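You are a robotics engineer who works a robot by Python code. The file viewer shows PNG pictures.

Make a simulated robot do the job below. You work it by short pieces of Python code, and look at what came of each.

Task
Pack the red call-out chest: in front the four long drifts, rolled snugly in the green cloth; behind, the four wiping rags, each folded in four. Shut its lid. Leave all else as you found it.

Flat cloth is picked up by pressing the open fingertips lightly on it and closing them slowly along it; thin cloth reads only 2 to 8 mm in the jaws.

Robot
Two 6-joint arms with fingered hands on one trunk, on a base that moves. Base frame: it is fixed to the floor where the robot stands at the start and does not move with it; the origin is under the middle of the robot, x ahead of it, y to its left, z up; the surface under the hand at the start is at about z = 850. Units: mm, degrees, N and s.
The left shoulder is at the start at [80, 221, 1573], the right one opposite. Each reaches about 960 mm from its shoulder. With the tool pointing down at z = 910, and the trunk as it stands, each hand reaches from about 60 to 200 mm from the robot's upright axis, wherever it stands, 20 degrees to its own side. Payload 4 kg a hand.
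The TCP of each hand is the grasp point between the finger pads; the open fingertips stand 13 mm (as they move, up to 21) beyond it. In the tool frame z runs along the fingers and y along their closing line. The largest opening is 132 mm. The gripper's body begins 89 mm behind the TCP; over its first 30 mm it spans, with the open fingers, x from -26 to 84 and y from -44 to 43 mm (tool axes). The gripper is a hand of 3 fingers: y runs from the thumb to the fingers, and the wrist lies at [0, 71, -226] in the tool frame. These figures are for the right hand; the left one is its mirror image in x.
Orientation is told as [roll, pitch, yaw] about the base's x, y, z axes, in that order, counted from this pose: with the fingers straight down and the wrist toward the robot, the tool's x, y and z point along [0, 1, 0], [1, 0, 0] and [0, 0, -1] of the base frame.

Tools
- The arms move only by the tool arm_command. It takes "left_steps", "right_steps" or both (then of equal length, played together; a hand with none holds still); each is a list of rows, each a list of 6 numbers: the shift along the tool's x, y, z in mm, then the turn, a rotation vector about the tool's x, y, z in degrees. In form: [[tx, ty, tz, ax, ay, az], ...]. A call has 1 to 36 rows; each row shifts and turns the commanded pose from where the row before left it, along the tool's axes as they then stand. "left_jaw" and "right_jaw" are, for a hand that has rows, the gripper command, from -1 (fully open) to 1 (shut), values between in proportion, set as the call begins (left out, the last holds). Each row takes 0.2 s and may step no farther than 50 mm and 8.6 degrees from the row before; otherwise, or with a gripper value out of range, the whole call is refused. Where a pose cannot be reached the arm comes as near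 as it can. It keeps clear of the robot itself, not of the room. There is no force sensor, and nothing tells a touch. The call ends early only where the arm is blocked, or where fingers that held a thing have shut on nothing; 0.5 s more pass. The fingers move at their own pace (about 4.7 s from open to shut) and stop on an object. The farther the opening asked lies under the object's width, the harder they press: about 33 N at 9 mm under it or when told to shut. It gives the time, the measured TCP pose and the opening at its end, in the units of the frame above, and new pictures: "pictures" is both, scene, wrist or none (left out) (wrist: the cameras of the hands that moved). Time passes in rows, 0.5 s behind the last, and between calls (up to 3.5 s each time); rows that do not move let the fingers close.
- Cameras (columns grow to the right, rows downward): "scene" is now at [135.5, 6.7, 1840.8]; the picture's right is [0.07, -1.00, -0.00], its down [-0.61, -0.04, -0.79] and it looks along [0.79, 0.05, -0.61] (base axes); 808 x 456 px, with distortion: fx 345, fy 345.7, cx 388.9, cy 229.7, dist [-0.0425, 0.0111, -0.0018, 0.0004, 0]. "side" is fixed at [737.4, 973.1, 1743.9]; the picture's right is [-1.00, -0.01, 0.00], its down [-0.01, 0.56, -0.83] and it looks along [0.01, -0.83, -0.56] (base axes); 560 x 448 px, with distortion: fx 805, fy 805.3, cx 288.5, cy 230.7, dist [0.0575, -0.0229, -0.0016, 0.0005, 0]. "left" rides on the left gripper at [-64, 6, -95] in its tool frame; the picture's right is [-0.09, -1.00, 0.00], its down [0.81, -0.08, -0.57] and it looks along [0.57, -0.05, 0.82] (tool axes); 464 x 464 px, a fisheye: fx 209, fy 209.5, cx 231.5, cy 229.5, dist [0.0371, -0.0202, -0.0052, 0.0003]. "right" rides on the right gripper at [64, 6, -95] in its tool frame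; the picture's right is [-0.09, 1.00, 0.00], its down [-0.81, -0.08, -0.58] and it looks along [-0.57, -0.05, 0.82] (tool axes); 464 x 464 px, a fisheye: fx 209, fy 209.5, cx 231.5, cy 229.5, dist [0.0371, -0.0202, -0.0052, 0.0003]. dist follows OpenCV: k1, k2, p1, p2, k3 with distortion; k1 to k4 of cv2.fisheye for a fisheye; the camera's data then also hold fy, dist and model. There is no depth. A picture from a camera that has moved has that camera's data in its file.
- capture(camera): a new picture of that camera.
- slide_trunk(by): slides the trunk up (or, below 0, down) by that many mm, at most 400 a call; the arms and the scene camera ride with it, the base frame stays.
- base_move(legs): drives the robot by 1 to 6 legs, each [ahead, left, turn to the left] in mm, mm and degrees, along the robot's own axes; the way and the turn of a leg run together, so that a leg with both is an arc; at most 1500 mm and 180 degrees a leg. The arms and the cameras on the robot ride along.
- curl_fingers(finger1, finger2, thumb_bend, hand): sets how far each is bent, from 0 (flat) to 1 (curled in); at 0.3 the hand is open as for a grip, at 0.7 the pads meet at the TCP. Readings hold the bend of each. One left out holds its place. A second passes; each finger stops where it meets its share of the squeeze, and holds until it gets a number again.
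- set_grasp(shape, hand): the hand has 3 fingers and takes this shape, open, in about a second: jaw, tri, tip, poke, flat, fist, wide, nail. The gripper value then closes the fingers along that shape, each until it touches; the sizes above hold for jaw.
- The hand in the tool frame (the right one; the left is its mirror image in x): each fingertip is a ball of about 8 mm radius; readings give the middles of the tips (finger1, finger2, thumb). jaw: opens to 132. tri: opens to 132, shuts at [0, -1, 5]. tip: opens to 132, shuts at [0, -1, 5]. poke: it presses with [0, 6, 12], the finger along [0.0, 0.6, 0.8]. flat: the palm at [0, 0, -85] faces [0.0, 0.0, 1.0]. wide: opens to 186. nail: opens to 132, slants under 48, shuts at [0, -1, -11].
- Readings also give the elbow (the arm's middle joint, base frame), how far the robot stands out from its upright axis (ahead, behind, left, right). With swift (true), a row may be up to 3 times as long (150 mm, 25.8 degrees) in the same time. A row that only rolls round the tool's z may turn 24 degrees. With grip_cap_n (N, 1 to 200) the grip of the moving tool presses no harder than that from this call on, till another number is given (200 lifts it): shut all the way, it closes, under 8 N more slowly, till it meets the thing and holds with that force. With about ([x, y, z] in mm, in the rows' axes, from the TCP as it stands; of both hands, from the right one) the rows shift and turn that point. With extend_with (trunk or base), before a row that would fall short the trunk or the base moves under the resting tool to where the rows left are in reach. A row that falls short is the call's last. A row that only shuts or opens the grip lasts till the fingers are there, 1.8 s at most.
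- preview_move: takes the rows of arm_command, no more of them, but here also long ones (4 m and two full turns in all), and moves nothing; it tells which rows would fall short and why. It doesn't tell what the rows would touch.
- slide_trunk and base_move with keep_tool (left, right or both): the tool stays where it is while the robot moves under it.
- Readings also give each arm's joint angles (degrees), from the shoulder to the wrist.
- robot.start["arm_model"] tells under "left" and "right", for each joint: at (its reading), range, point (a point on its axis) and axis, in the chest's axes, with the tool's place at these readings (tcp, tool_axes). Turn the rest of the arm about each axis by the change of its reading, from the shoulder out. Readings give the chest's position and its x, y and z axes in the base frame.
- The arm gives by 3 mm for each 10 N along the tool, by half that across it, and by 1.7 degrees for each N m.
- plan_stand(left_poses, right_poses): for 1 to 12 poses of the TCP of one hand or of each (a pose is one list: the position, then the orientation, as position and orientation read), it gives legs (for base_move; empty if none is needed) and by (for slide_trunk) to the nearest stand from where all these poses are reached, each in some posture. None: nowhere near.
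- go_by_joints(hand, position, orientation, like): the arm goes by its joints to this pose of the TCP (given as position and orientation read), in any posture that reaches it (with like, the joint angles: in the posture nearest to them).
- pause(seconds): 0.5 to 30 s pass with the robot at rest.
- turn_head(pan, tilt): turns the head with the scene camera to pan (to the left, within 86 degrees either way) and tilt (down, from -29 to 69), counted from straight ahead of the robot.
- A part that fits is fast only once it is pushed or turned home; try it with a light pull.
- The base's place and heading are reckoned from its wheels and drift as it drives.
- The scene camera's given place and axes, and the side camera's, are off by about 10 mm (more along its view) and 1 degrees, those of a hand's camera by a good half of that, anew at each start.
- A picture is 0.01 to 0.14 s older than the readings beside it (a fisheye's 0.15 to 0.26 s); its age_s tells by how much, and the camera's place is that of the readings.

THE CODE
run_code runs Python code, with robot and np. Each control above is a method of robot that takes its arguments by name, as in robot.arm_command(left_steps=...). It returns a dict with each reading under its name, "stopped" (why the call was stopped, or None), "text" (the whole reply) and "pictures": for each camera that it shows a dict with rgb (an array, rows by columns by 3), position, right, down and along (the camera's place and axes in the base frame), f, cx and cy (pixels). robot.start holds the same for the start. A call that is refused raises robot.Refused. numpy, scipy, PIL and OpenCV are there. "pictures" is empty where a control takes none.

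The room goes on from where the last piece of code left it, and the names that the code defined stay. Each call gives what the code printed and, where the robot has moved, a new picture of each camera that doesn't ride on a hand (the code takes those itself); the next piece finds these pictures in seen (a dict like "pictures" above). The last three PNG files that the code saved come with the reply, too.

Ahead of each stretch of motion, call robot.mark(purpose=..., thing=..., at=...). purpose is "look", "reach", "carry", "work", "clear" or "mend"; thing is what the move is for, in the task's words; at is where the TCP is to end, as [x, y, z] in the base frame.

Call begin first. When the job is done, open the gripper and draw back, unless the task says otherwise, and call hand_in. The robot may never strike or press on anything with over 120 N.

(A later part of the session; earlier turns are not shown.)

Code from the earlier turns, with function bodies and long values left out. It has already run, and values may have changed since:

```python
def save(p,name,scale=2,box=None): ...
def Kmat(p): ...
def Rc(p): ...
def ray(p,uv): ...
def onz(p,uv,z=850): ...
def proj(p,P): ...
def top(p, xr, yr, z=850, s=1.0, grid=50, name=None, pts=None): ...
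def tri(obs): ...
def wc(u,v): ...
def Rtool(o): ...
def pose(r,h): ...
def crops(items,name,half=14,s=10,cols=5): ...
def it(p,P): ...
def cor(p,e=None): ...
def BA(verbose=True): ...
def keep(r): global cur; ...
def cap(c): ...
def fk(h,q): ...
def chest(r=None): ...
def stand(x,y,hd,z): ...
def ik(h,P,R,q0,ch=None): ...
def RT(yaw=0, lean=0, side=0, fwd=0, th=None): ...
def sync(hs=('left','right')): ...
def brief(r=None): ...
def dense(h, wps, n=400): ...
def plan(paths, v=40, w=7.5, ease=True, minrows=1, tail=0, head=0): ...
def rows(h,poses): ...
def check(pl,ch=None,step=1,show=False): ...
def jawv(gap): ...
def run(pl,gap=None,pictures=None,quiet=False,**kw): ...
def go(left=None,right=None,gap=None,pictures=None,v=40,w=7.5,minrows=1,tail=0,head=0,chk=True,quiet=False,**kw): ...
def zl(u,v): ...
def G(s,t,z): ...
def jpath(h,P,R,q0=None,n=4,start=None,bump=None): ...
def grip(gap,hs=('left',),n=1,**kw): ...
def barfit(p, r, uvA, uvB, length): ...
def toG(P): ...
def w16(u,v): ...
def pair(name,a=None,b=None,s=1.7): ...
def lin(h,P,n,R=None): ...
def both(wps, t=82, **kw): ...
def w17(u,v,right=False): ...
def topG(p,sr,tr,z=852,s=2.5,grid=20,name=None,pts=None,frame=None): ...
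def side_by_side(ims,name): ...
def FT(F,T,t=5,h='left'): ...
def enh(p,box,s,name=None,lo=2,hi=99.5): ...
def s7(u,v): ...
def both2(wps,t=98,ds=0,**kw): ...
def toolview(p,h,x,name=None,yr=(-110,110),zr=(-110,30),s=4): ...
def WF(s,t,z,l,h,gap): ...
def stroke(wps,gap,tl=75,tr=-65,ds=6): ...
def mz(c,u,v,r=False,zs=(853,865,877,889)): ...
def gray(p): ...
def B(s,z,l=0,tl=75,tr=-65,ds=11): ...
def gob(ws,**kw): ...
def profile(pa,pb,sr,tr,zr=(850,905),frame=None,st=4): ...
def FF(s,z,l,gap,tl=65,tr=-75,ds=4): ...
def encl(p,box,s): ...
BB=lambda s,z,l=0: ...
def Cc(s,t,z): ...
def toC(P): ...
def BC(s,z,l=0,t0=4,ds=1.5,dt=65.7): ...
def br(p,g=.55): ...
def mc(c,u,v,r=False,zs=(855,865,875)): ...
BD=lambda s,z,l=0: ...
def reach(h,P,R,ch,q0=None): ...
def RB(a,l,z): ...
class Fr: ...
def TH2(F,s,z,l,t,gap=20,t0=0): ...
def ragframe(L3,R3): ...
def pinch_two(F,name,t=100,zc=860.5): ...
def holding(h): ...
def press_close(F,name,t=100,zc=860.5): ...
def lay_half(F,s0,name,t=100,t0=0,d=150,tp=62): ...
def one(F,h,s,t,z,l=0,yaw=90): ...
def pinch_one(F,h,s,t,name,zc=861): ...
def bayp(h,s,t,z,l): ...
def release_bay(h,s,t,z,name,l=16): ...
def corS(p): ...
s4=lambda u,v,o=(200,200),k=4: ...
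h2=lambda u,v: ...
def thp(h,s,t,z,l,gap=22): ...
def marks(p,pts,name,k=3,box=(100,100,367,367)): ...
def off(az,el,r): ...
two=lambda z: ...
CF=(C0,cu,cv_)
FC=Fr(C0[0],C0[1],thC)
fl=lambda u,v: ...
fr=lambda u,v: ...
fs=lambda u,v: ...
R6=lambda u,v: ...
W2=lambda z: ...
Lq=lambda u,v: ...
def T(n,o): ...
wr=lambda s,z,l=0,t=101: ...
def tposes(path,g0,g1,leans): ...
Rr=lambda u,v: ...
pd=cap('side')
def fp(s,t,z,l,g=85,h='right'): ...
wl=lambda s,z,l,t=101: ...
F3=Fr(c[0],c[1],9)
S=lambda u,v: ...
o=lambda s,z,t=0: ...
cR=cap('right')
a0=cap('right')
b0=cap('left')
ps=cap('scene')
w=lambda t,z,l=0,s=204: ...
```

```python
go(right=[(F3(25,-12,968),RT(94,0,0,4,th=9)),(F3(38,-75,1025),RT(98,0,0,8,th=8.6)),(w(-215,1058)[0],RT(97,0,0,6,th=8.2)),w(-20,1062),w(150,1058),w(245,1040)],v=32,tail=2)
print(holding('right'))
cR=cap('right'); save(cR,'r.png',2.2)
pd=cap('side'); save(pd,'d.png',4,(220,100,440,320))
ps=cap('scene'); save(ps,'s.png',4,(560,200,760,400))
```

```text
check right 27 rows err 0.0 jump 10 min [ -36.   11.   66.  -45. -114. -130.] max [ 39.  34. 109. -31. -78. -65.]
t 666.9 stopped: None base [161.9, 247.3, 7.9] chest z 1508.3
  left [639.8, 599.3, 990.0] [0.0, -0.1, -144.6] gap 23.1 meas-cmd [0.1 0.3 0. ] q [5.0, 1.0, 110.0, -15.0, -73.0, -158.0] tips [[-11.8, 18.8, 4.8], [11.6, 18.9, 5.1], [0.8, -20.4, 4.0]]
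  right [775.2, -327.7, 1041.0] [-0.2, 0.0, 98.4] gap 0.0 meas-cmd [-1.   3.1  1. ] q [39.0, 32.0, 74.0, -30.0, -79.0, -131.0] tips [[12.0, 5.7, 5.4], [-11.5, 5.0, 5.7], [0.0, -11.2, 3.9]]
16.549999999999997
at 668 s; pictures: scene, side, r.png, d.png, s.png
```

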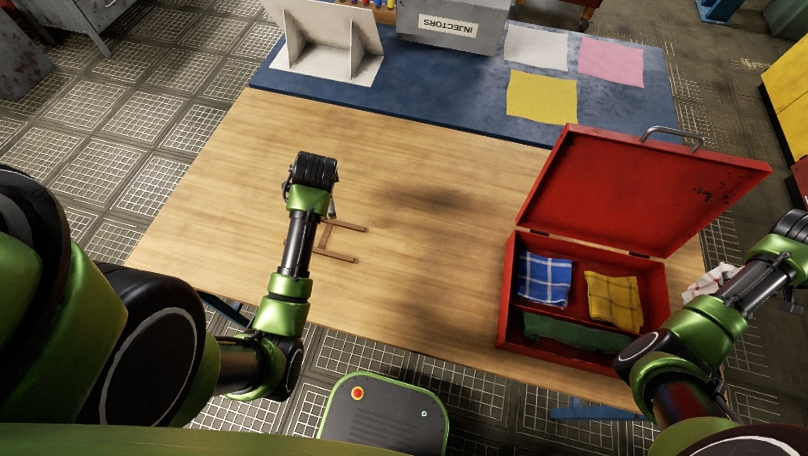

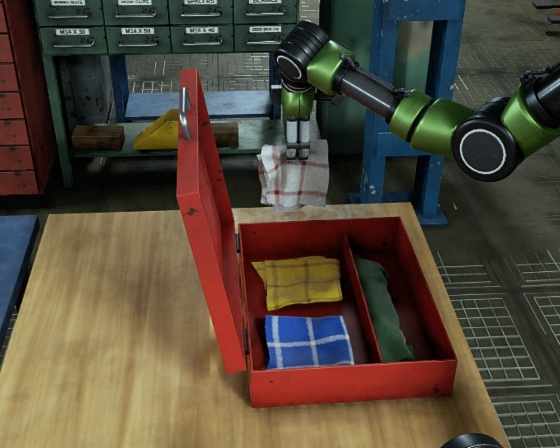

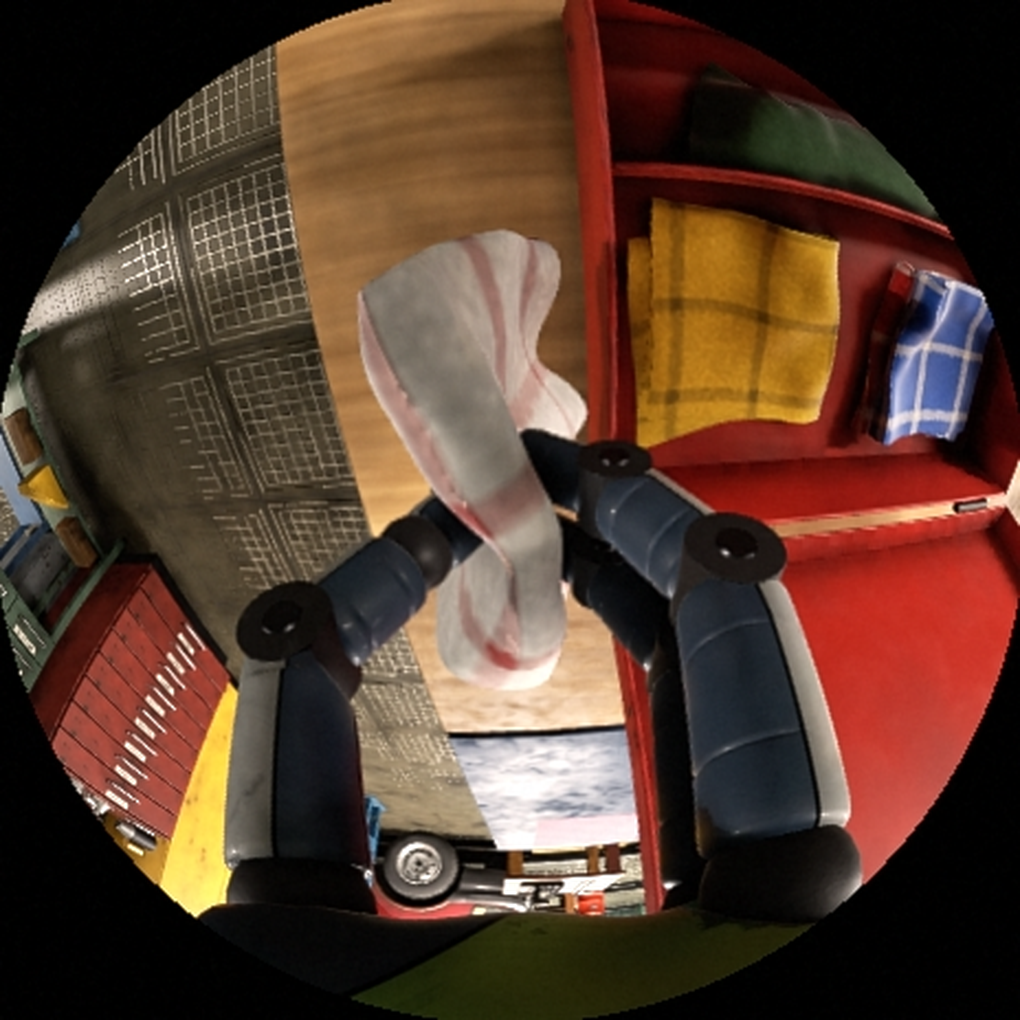

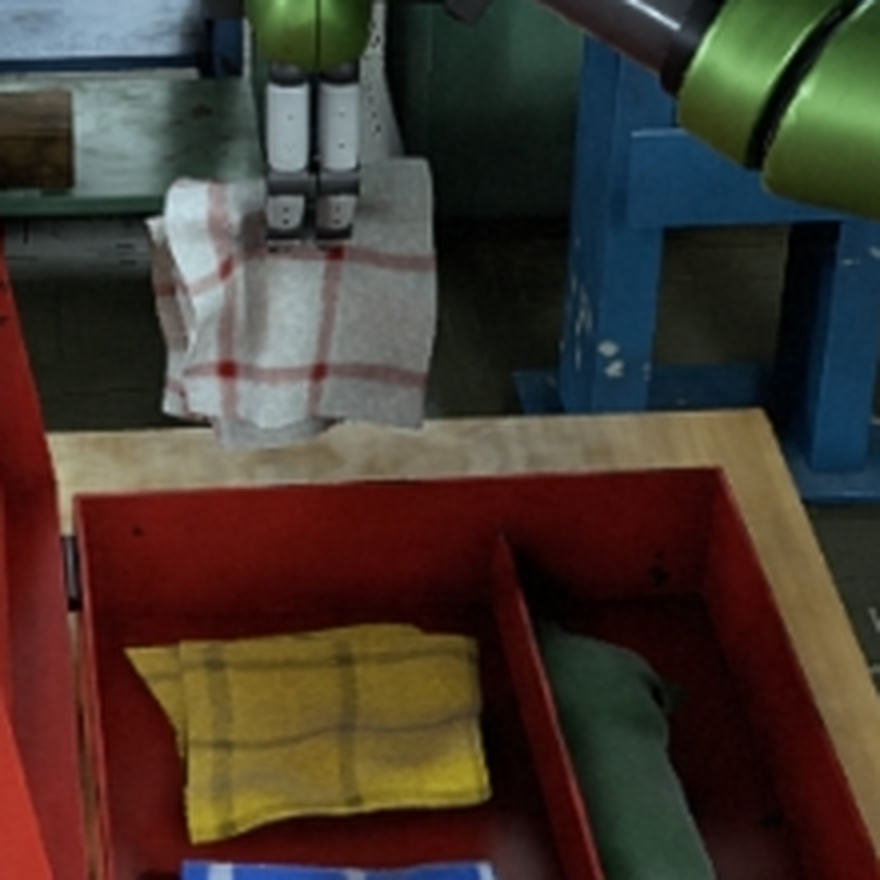

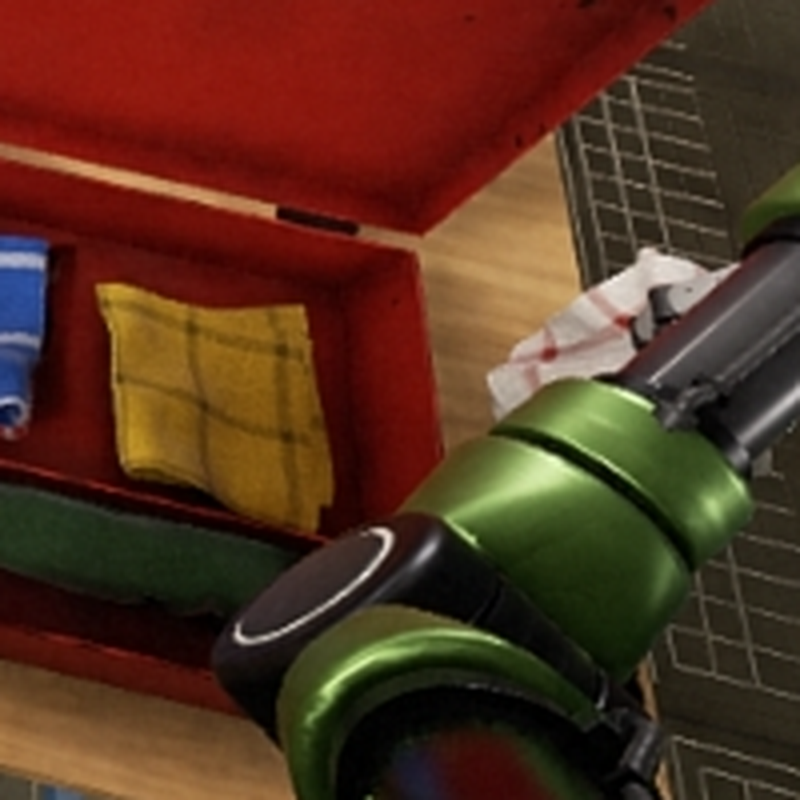

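```python
robot.mark(purpose='carry',thing='white wiping rag',at=w(62,891,15)[0].round().tolist())
go(right=[w(248,1016),w(204,987,3),w(152,970,7),w(113,941,11),w(87,912,14),w(63,892,15)],v=16,tail=1)
print(holding('right'))
cR=cap('right'); save(cR,'r.png',2.2)
pd=cap('side'); save(pd,'d.png',5,(220,190,400,350))
ps=cap('scene'); save(ps,'s.png',5,(510,220,690,380))
```

```text
check right 18 rows err 0.0 jump 4 min [  15.   14.   68.  -55.  -77. -129.] max [ 39.  33.  79. -31. -74. -96.]
t 672.0 stopped: None base [161.9, 247.3, 7.9] chest z 1508.3
  left [639.8, 600.0, 989.7] [0.1, -0.1, -144.6] gap 23.1 meas-cmd [ 0.1  1.  -0.3] q [5.0, 1.0, 110.0, -15.0, -73.0, -158.0] tips [[-11.8, 18.8, 4.8], [11.6, 18.9, 5.1], [0.8, -20.4, 4.0]]
  right [749.3, -147.5, 892.5] [0.2, 14.9, 98.2] gap 0.0 meas-cmd [-1.   3.2  0.5] q [15.0, 13.0, 74.0, -55.0, -75.0, -96.0] tips [[12.0, 5.7, 5.4], [-11.5, 5.0, 5.7], [0.0, -11.2, 3.9]]
16.549999999999997
at 672 s; pictures: scene, side, r.png, d.png, s.png
```

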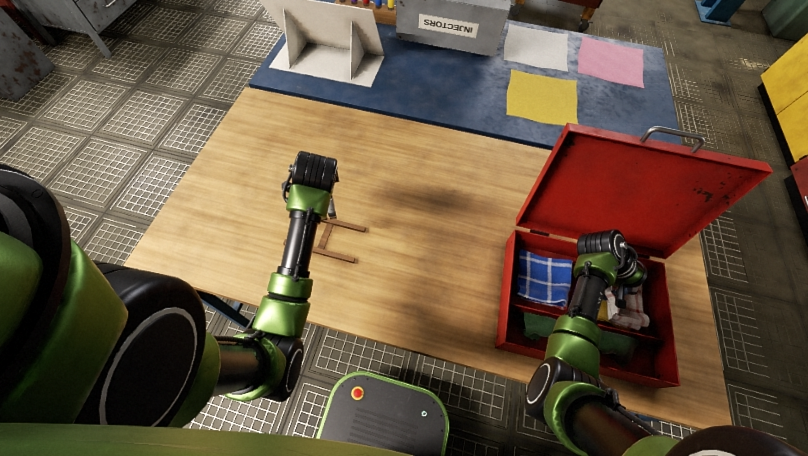

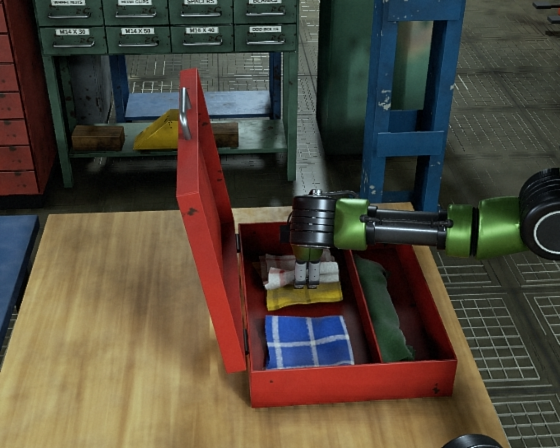

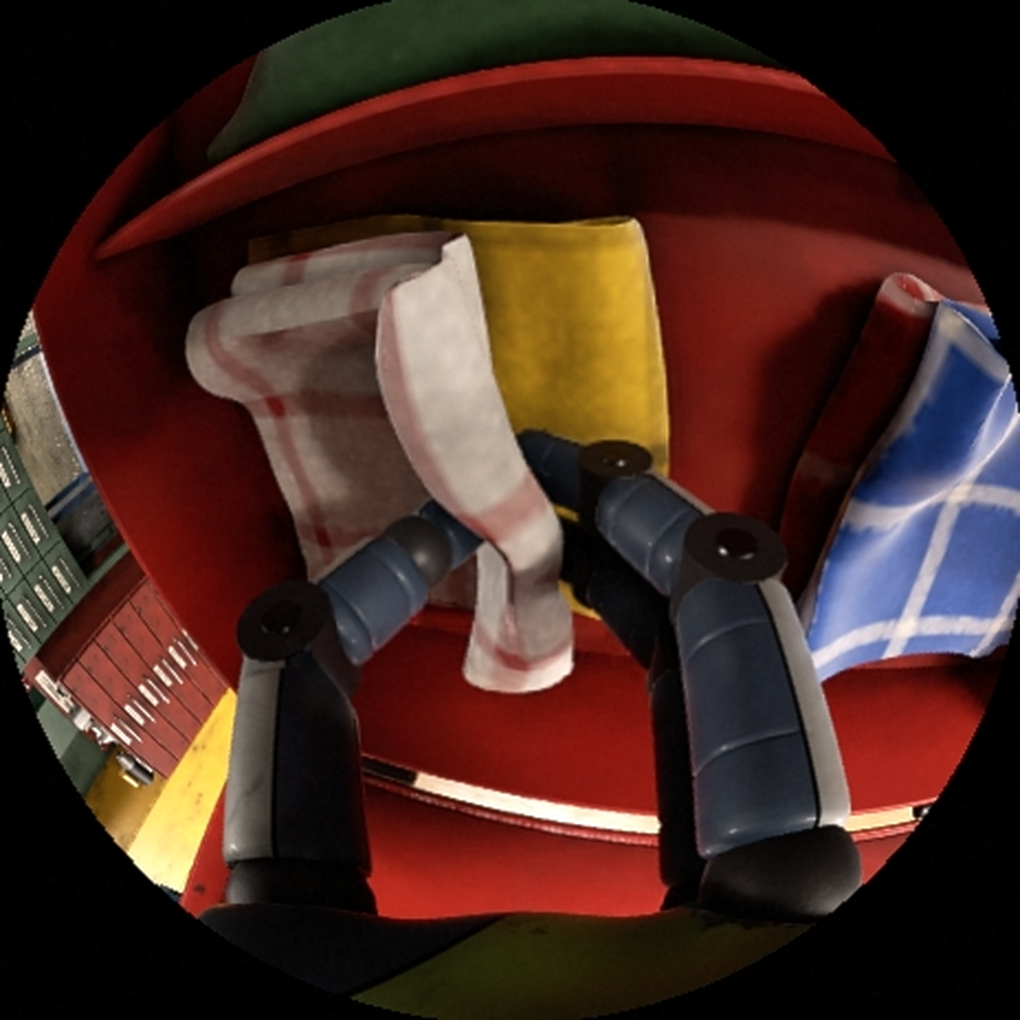

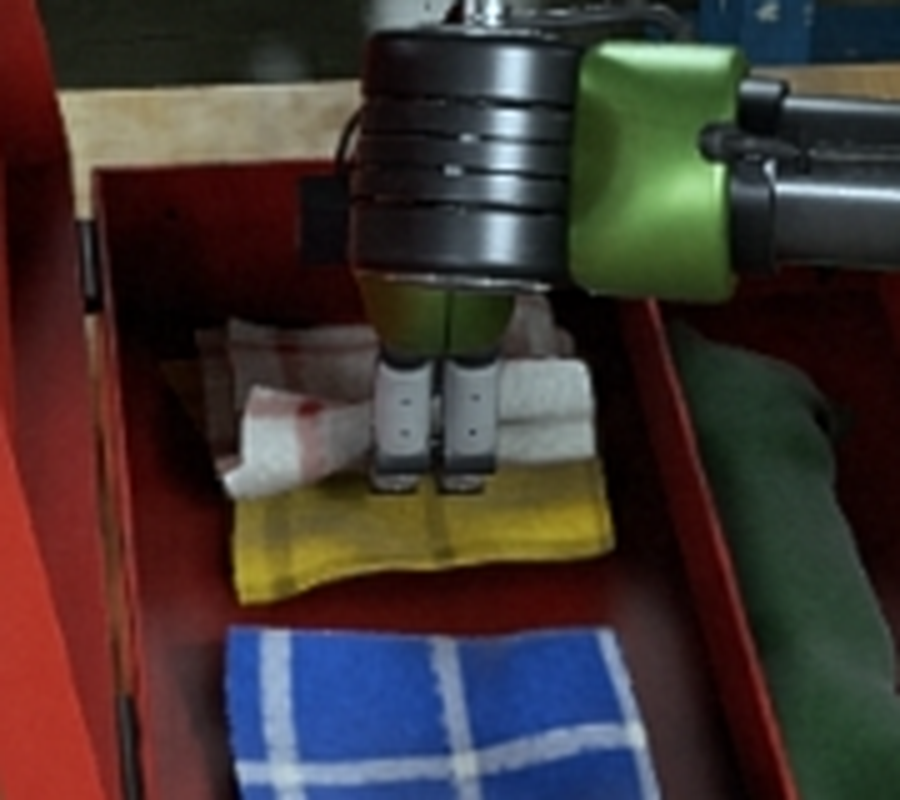

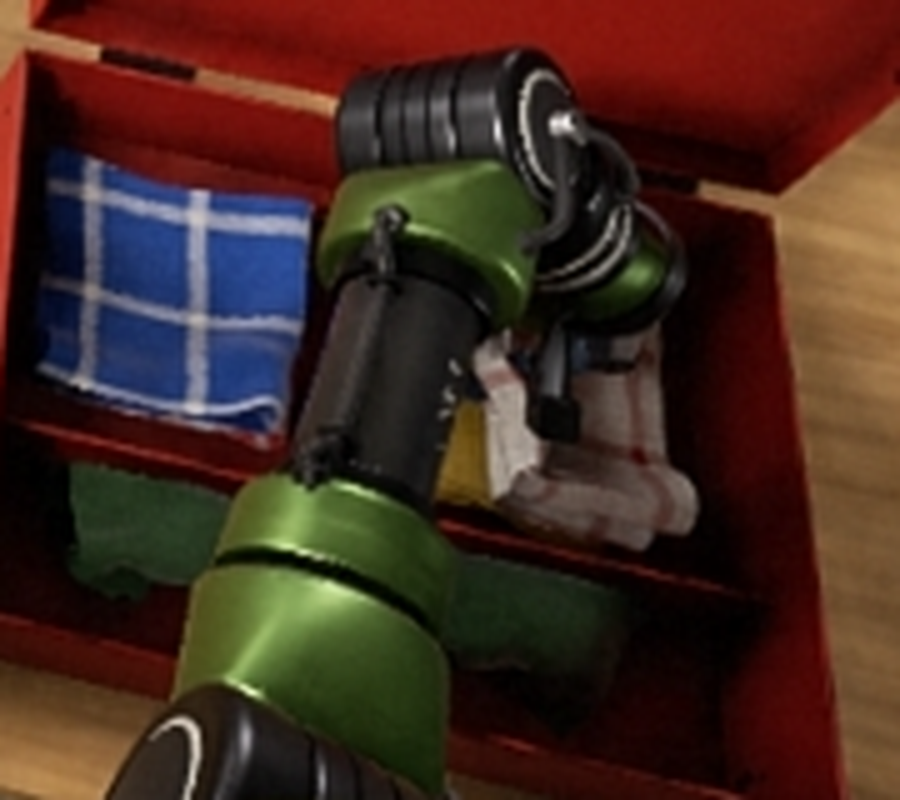

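```python
robot.mark(purpose='carry',thing='white wiping rag',at=w(56,889,28)[0].round().tolist())
go(right=[w(56,889,28)],v=8,w=5,quiet=True)
a0=cap('right')
robot.mark(purpose='clear',thing='white wiping rag',at=w(10,893,8)[0].round().tolist())
pl={'right':[w(t,z,l) for t,z,l in[(56,889,28),(56,889,28),(55,889,28),(51,890,27),(44,891,25),(35,892,21),(26,893,16),(17,893,12),(10,893,8)]]}
assert check(pl)
run(pl,gap=22)
cR=cap('right'); pair('r.png',a0,cR)
pd=cap('side'); save(pd,'d.png',5,(220,190,400,350))
ps=cap('scene'); save(ps,'s.png',5,(510,220,690,380))
```

```text
check right 4 rows err 0.0 jump 5 min [ 10.  14.  66. -70. -77. -94.] max [ 15.  14.  71. -57. -75. -84.]
 check right 9 rows err 0.0 jump 6 min [  9.  12.  66. -70. -80. -98.] max [ 12.  14.  76. -47. -77. -84.]
t 676.4 stopped: None base [161.9, 247.3, 7.9] chest z 1508.3
  left [639.7, 600.0, 989.8] [0.1, -0.1, -144.6] gap 23.1 meas-cmd [ 0.   1.  -0.2] q [5.0, 1.0, 110.0, -15.0, -73.0, -158.0] tips [[-11.8, 18.8, 4.8], [11.6, 18.9, 5.1], [0.8, -20.4, 4.0]]
  right [742.4, -95.6, 893.8] [-0.2, 8.1, 98.1] gap 22.5 meas-cmd [-0.3  2.6  0.8] q [12.0, 12.0, 78.0, -48.0, -80.0, -98.0] tips [[11.1, 19.2, 5.4], [-11.8, 18.5, 5.1], [0.2, -20.7, 4.4]]
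at 676 s; pictures: scene, side, r.png, d.png, s.png
```

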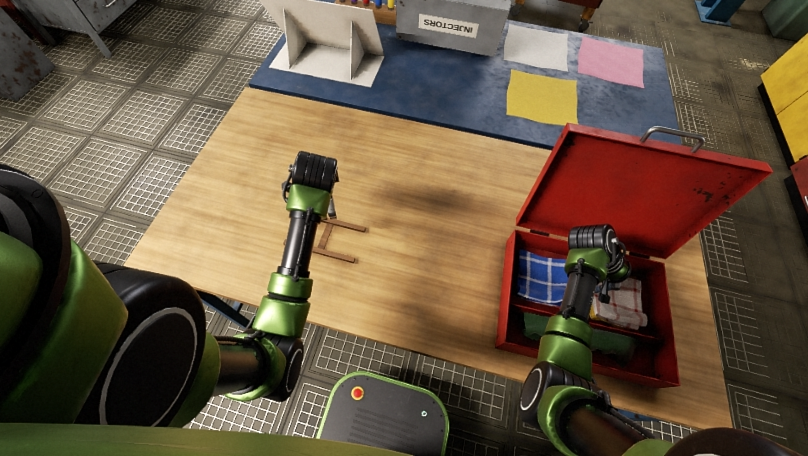

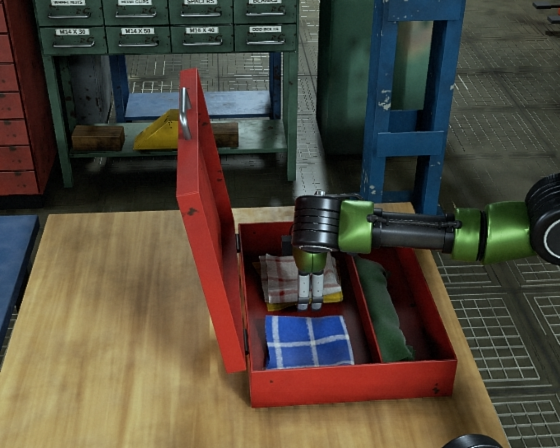

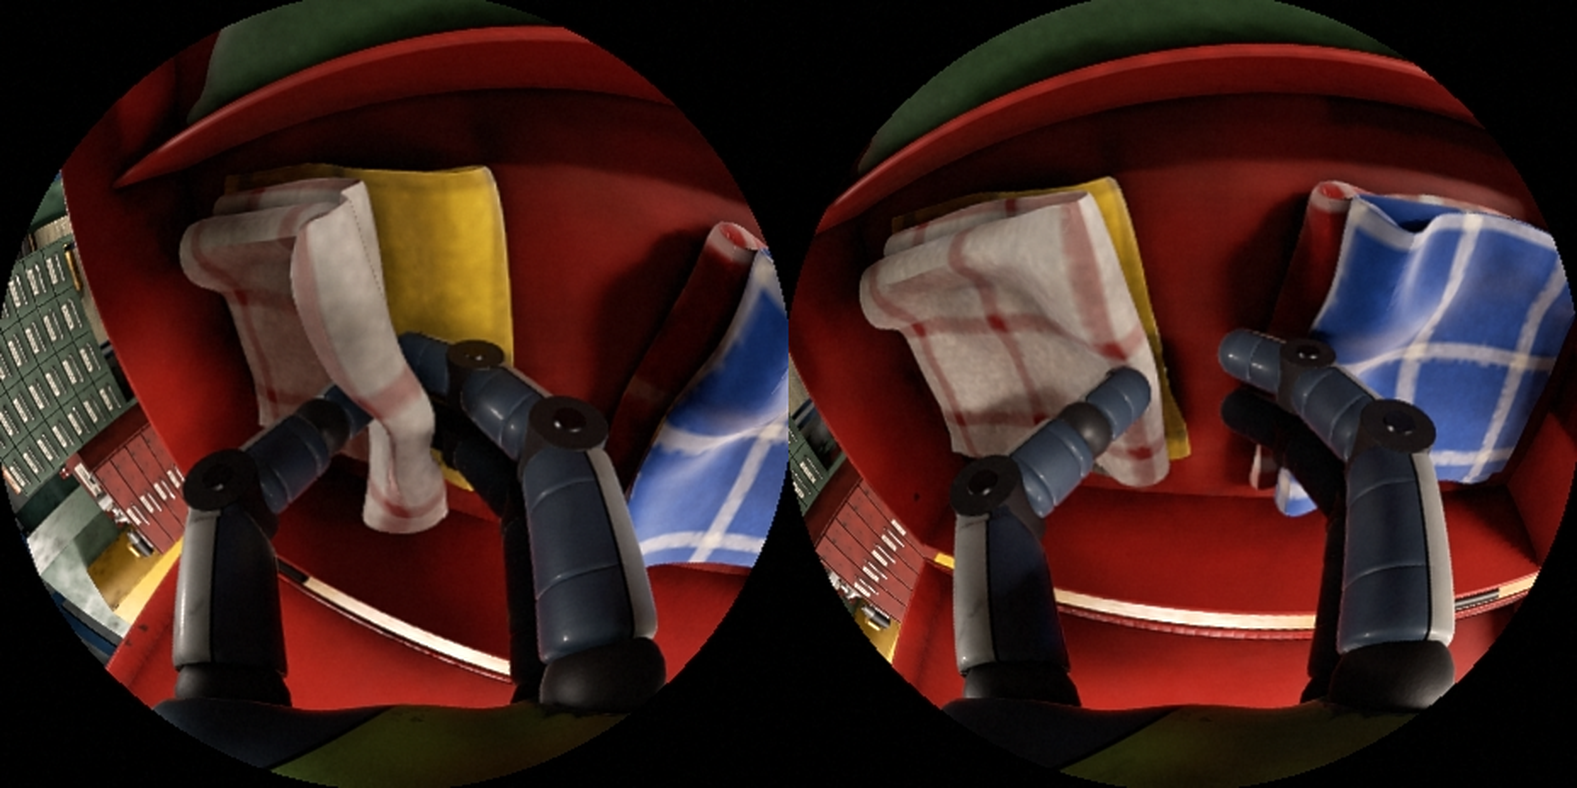

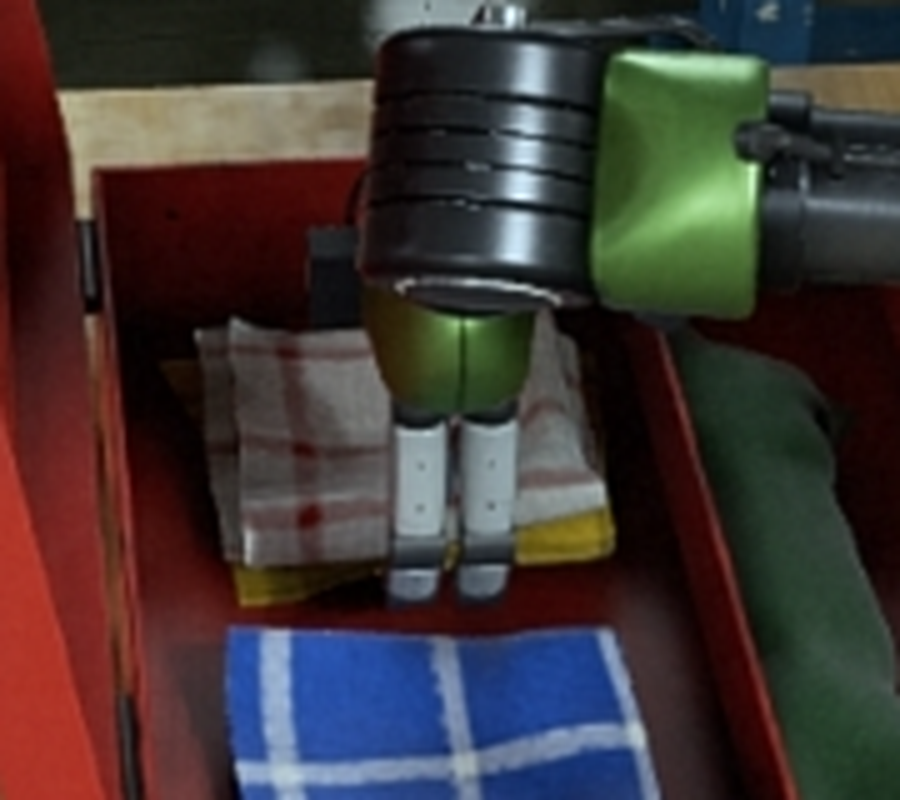

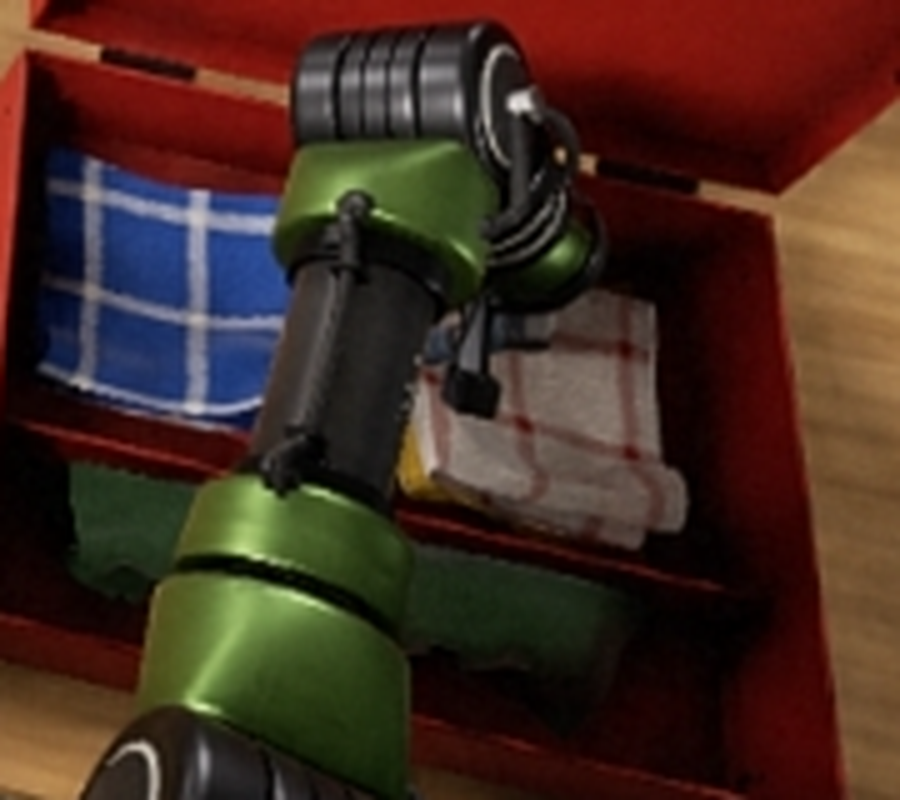

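```python
S=lambda u,v:s4(u,v,(510,220),5); D=lambda u,v:s4(u,v,(220,190),5)
def T(n,o):
    P,e=tri(o); print(n,FC.to(P).round(1),[x.tolist() for x in e])
W=lambda u,v:w17(u,v,True)
T('x a',[(cor(ps),S(632,455)),(cor(cR),W(920,327))])
T('x b',[(cor(ps),S(523,424)),(cor(cR),W(997,322))])
T('x c',[(cor(ps),S(630,350)),(cor(cR),W(957,415))])
T('tube end',[(cor(ps),S(688,500)),(cor(cR),W(862,290))])
T('fold corner',[(cor(ps),S(432,478)),(cor(cR),W(1088,195))])
T('far fold x',[(corS(pd),D(310,517)),(cor(cR),W(1142,452))])
T('tube stripe',[(cor(ps),S(545,485)),(cor(cR),W(960,255))])
save(cR,'r.png',6,(30,85,250,300))
```

```text
x a [ 187.2 -150.2  863.2] [[-0.1, 0.3], [-0.0, 1.0]]
x b [187.2 -89.7 868.9] [[-0.1, 0.2], [-0.1, 0.9]]
x c [ 248.9 -155.7  860.7] [[0.2, 0.5], [0.7, 1.0]]
tube end [ 157.  -160.5  885.3] [[-0.8, 1.3], [-1.0, 4.5]]
fold corner [141.7 -33.9 879.2] [[-0.8, -0.3], [-3.8, -0.4]]
far fold x [241.9 -29.  886.6] [[0.5, 0.8], [-1.5, 1.8]]
tube stripe [155.  -97.6 871.3] [[-0.4, 0.3], [-1.1, 1.6]]
at 676 s; pictures: r.png
```

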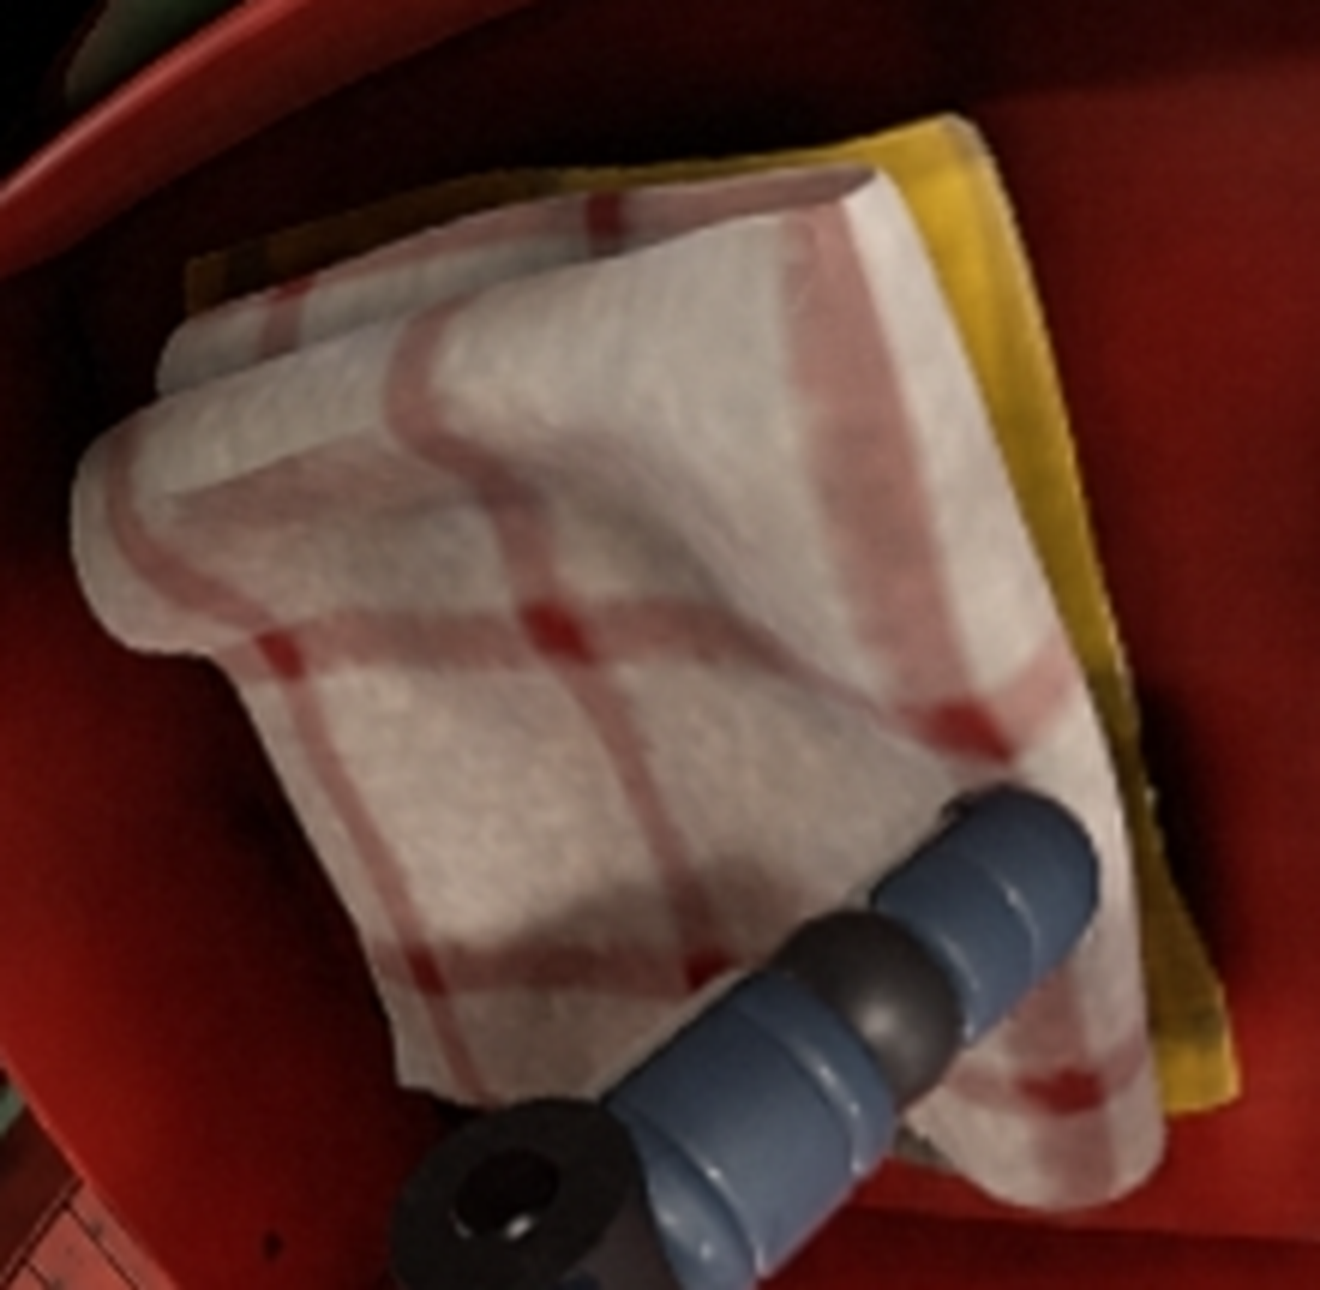

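```python
tp=lambda s,t,z,l=-5:thp('right',s,t,z,l)
robot.mark(purpose='work',thing='white wiping rag',at=tp(222,44,871)[0].round().tolist())
go(right=[tp(214,38,899,2),tp(222,44,890),tp(222,44,871)],v=9,w=6,tail=1,quiet=True)
robot.mark(purpose='work',thing='white wiping rag',at=tp(160,130,871)[0].round().tolist())
go(right=[tp(221,45,893),tp(195,85,909),tp(162,128,902),tp(160,130,871)],v=13,tail=1,quiet=True)
robot.mark(purpose='clear',thing='white wiping rag',at=w(70,1010,0,190)[0].round().tolist())
go(right=[tp(160,130,900),tp(168,115,955,-2),w(70,1010,0,190)],v=24)
cR=cap('right'); save(cR,'r.png',2.2)
pd=cap('side'); save(pd,'d.png',4,(220,190,470,420))
ps=cap('scene'); save(ps,'s.png',3,(480,100,800,400))
```

```text
check right 8 rows err 0.0 jump 5 min [  13.   13.   68.  -46.  -80. -106.] max [ 19.  19.  77. -34. -76. -99.]
 check right 15 rows err 0.0 jump 3 min [  19.   15.   69.  -34.  -80. -119.] max [  31.   18.   79.  -30.  -71. -105.]
 check right 8 rows err 0.0 jump 4 min [  23.   14.   75.  -36.  -90. -120.] max [  31.   16.   93.  -30.  -72. -117.]
t 684.0 stopped: None base [161.9, 247.3, 7.9] chest z 1508.3
  left [639.8, 599.9, 989.8] [0.1, -0.1, -144.6] gap 23.1 meas-cmd [ 0.1  0.9 -0.2] q [5.0, 1.0, 110.0, -15.0, -73.0, -158.0] tips [[-11.8, 18.8, 4.8], [11.6, 18.9, 5.1], [0.8, -20.4, 4.0]]
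  right [736.9, -157.0, 1010.9] [-0.2, 0.1, 98.1] gap 22.5 meas-cmd [-0.5  2.6  0.9] q [23.0, 15.0, 95.0, -36.0, -91.0, -120.0] tips [[11.1, 19.2, 5.4], [-11.8, 18.5, 5.1], [-0.6, -20.4, 4.7]]
at 684 s; pictures: scene, side, r.png, d.png, s.png
```

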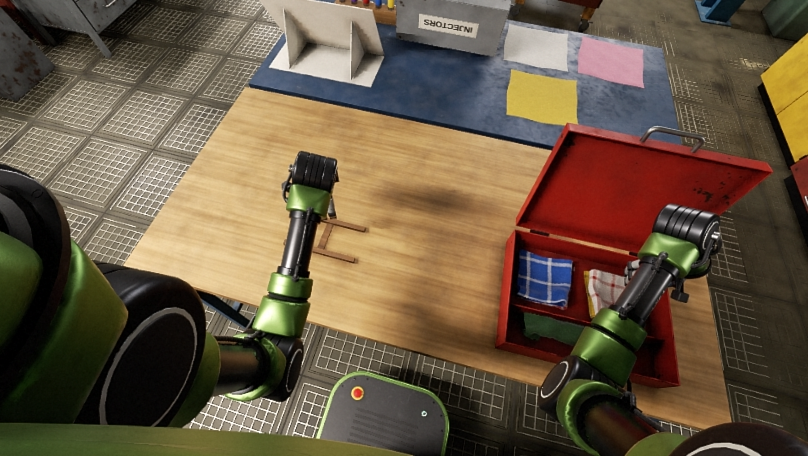

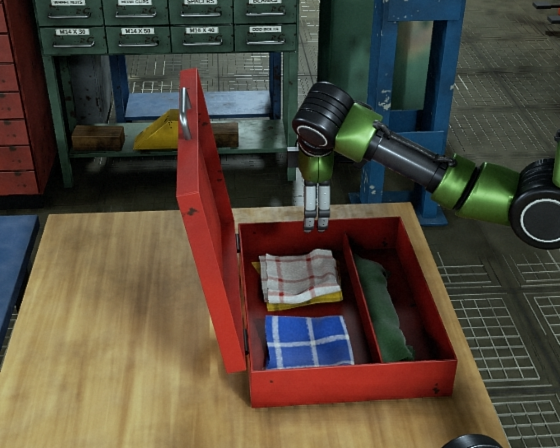

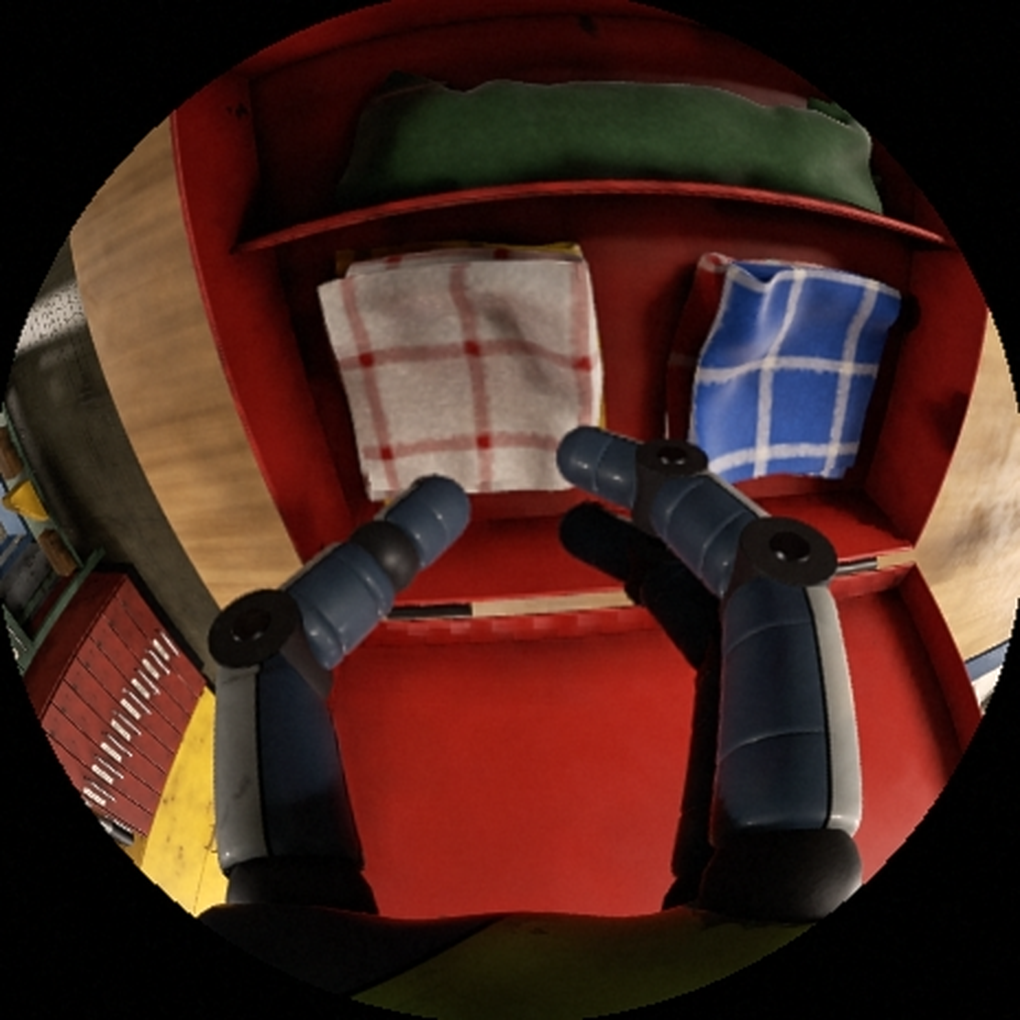

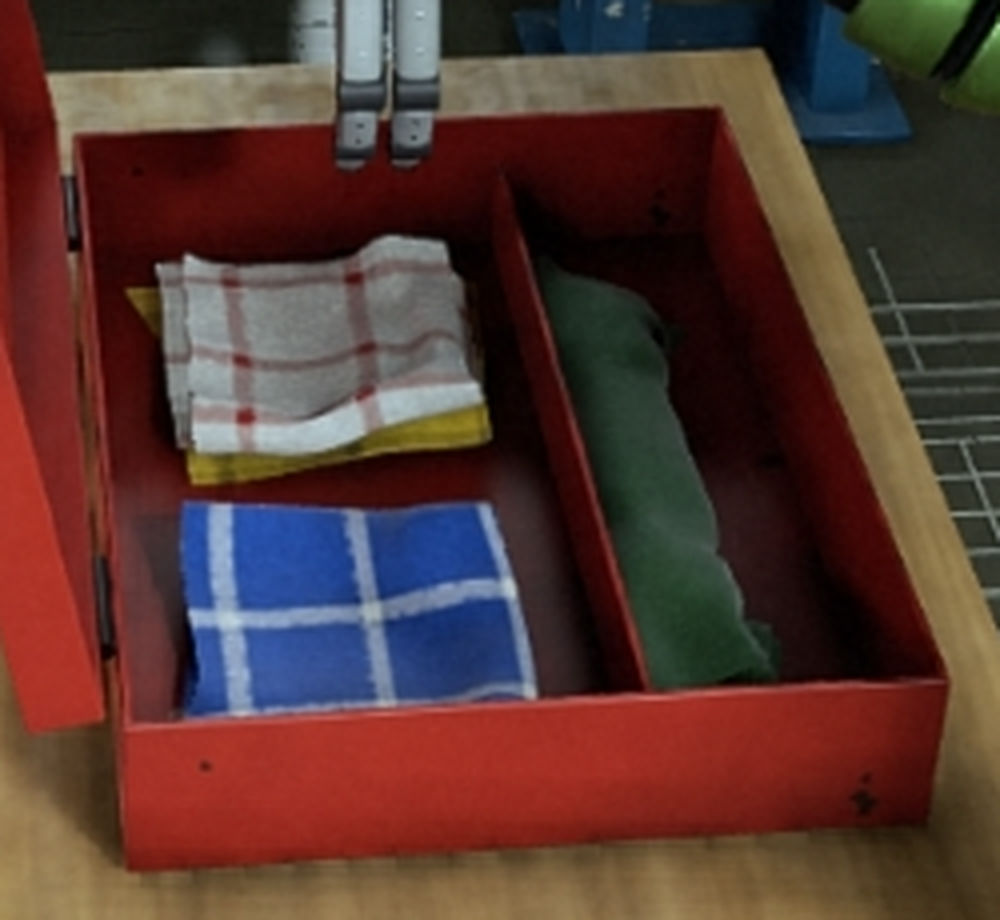

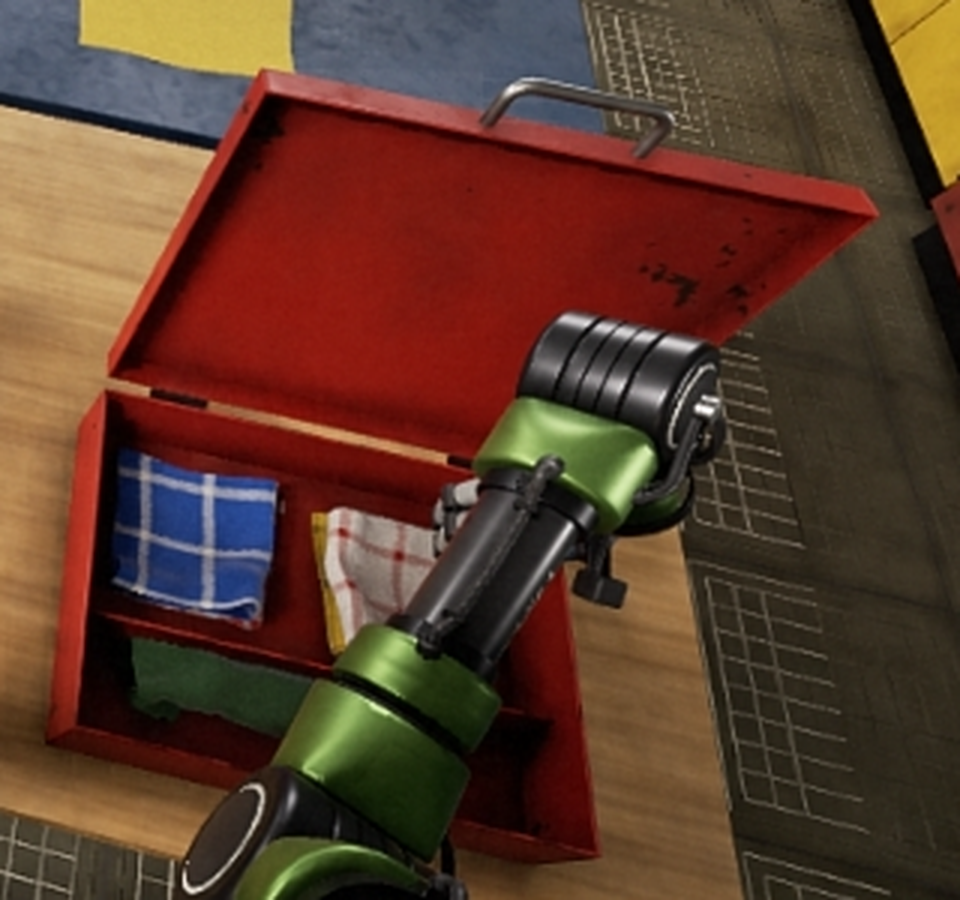

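```python
save(ps,'s.png',10,(630,115,720,165)); save(pd,'d.png',8,(165,60,225,210)); save(pd,'e.png',6,(200,210,270,410))
```

```text
at 684 s; pictures: s.png, d.png, e.png
```

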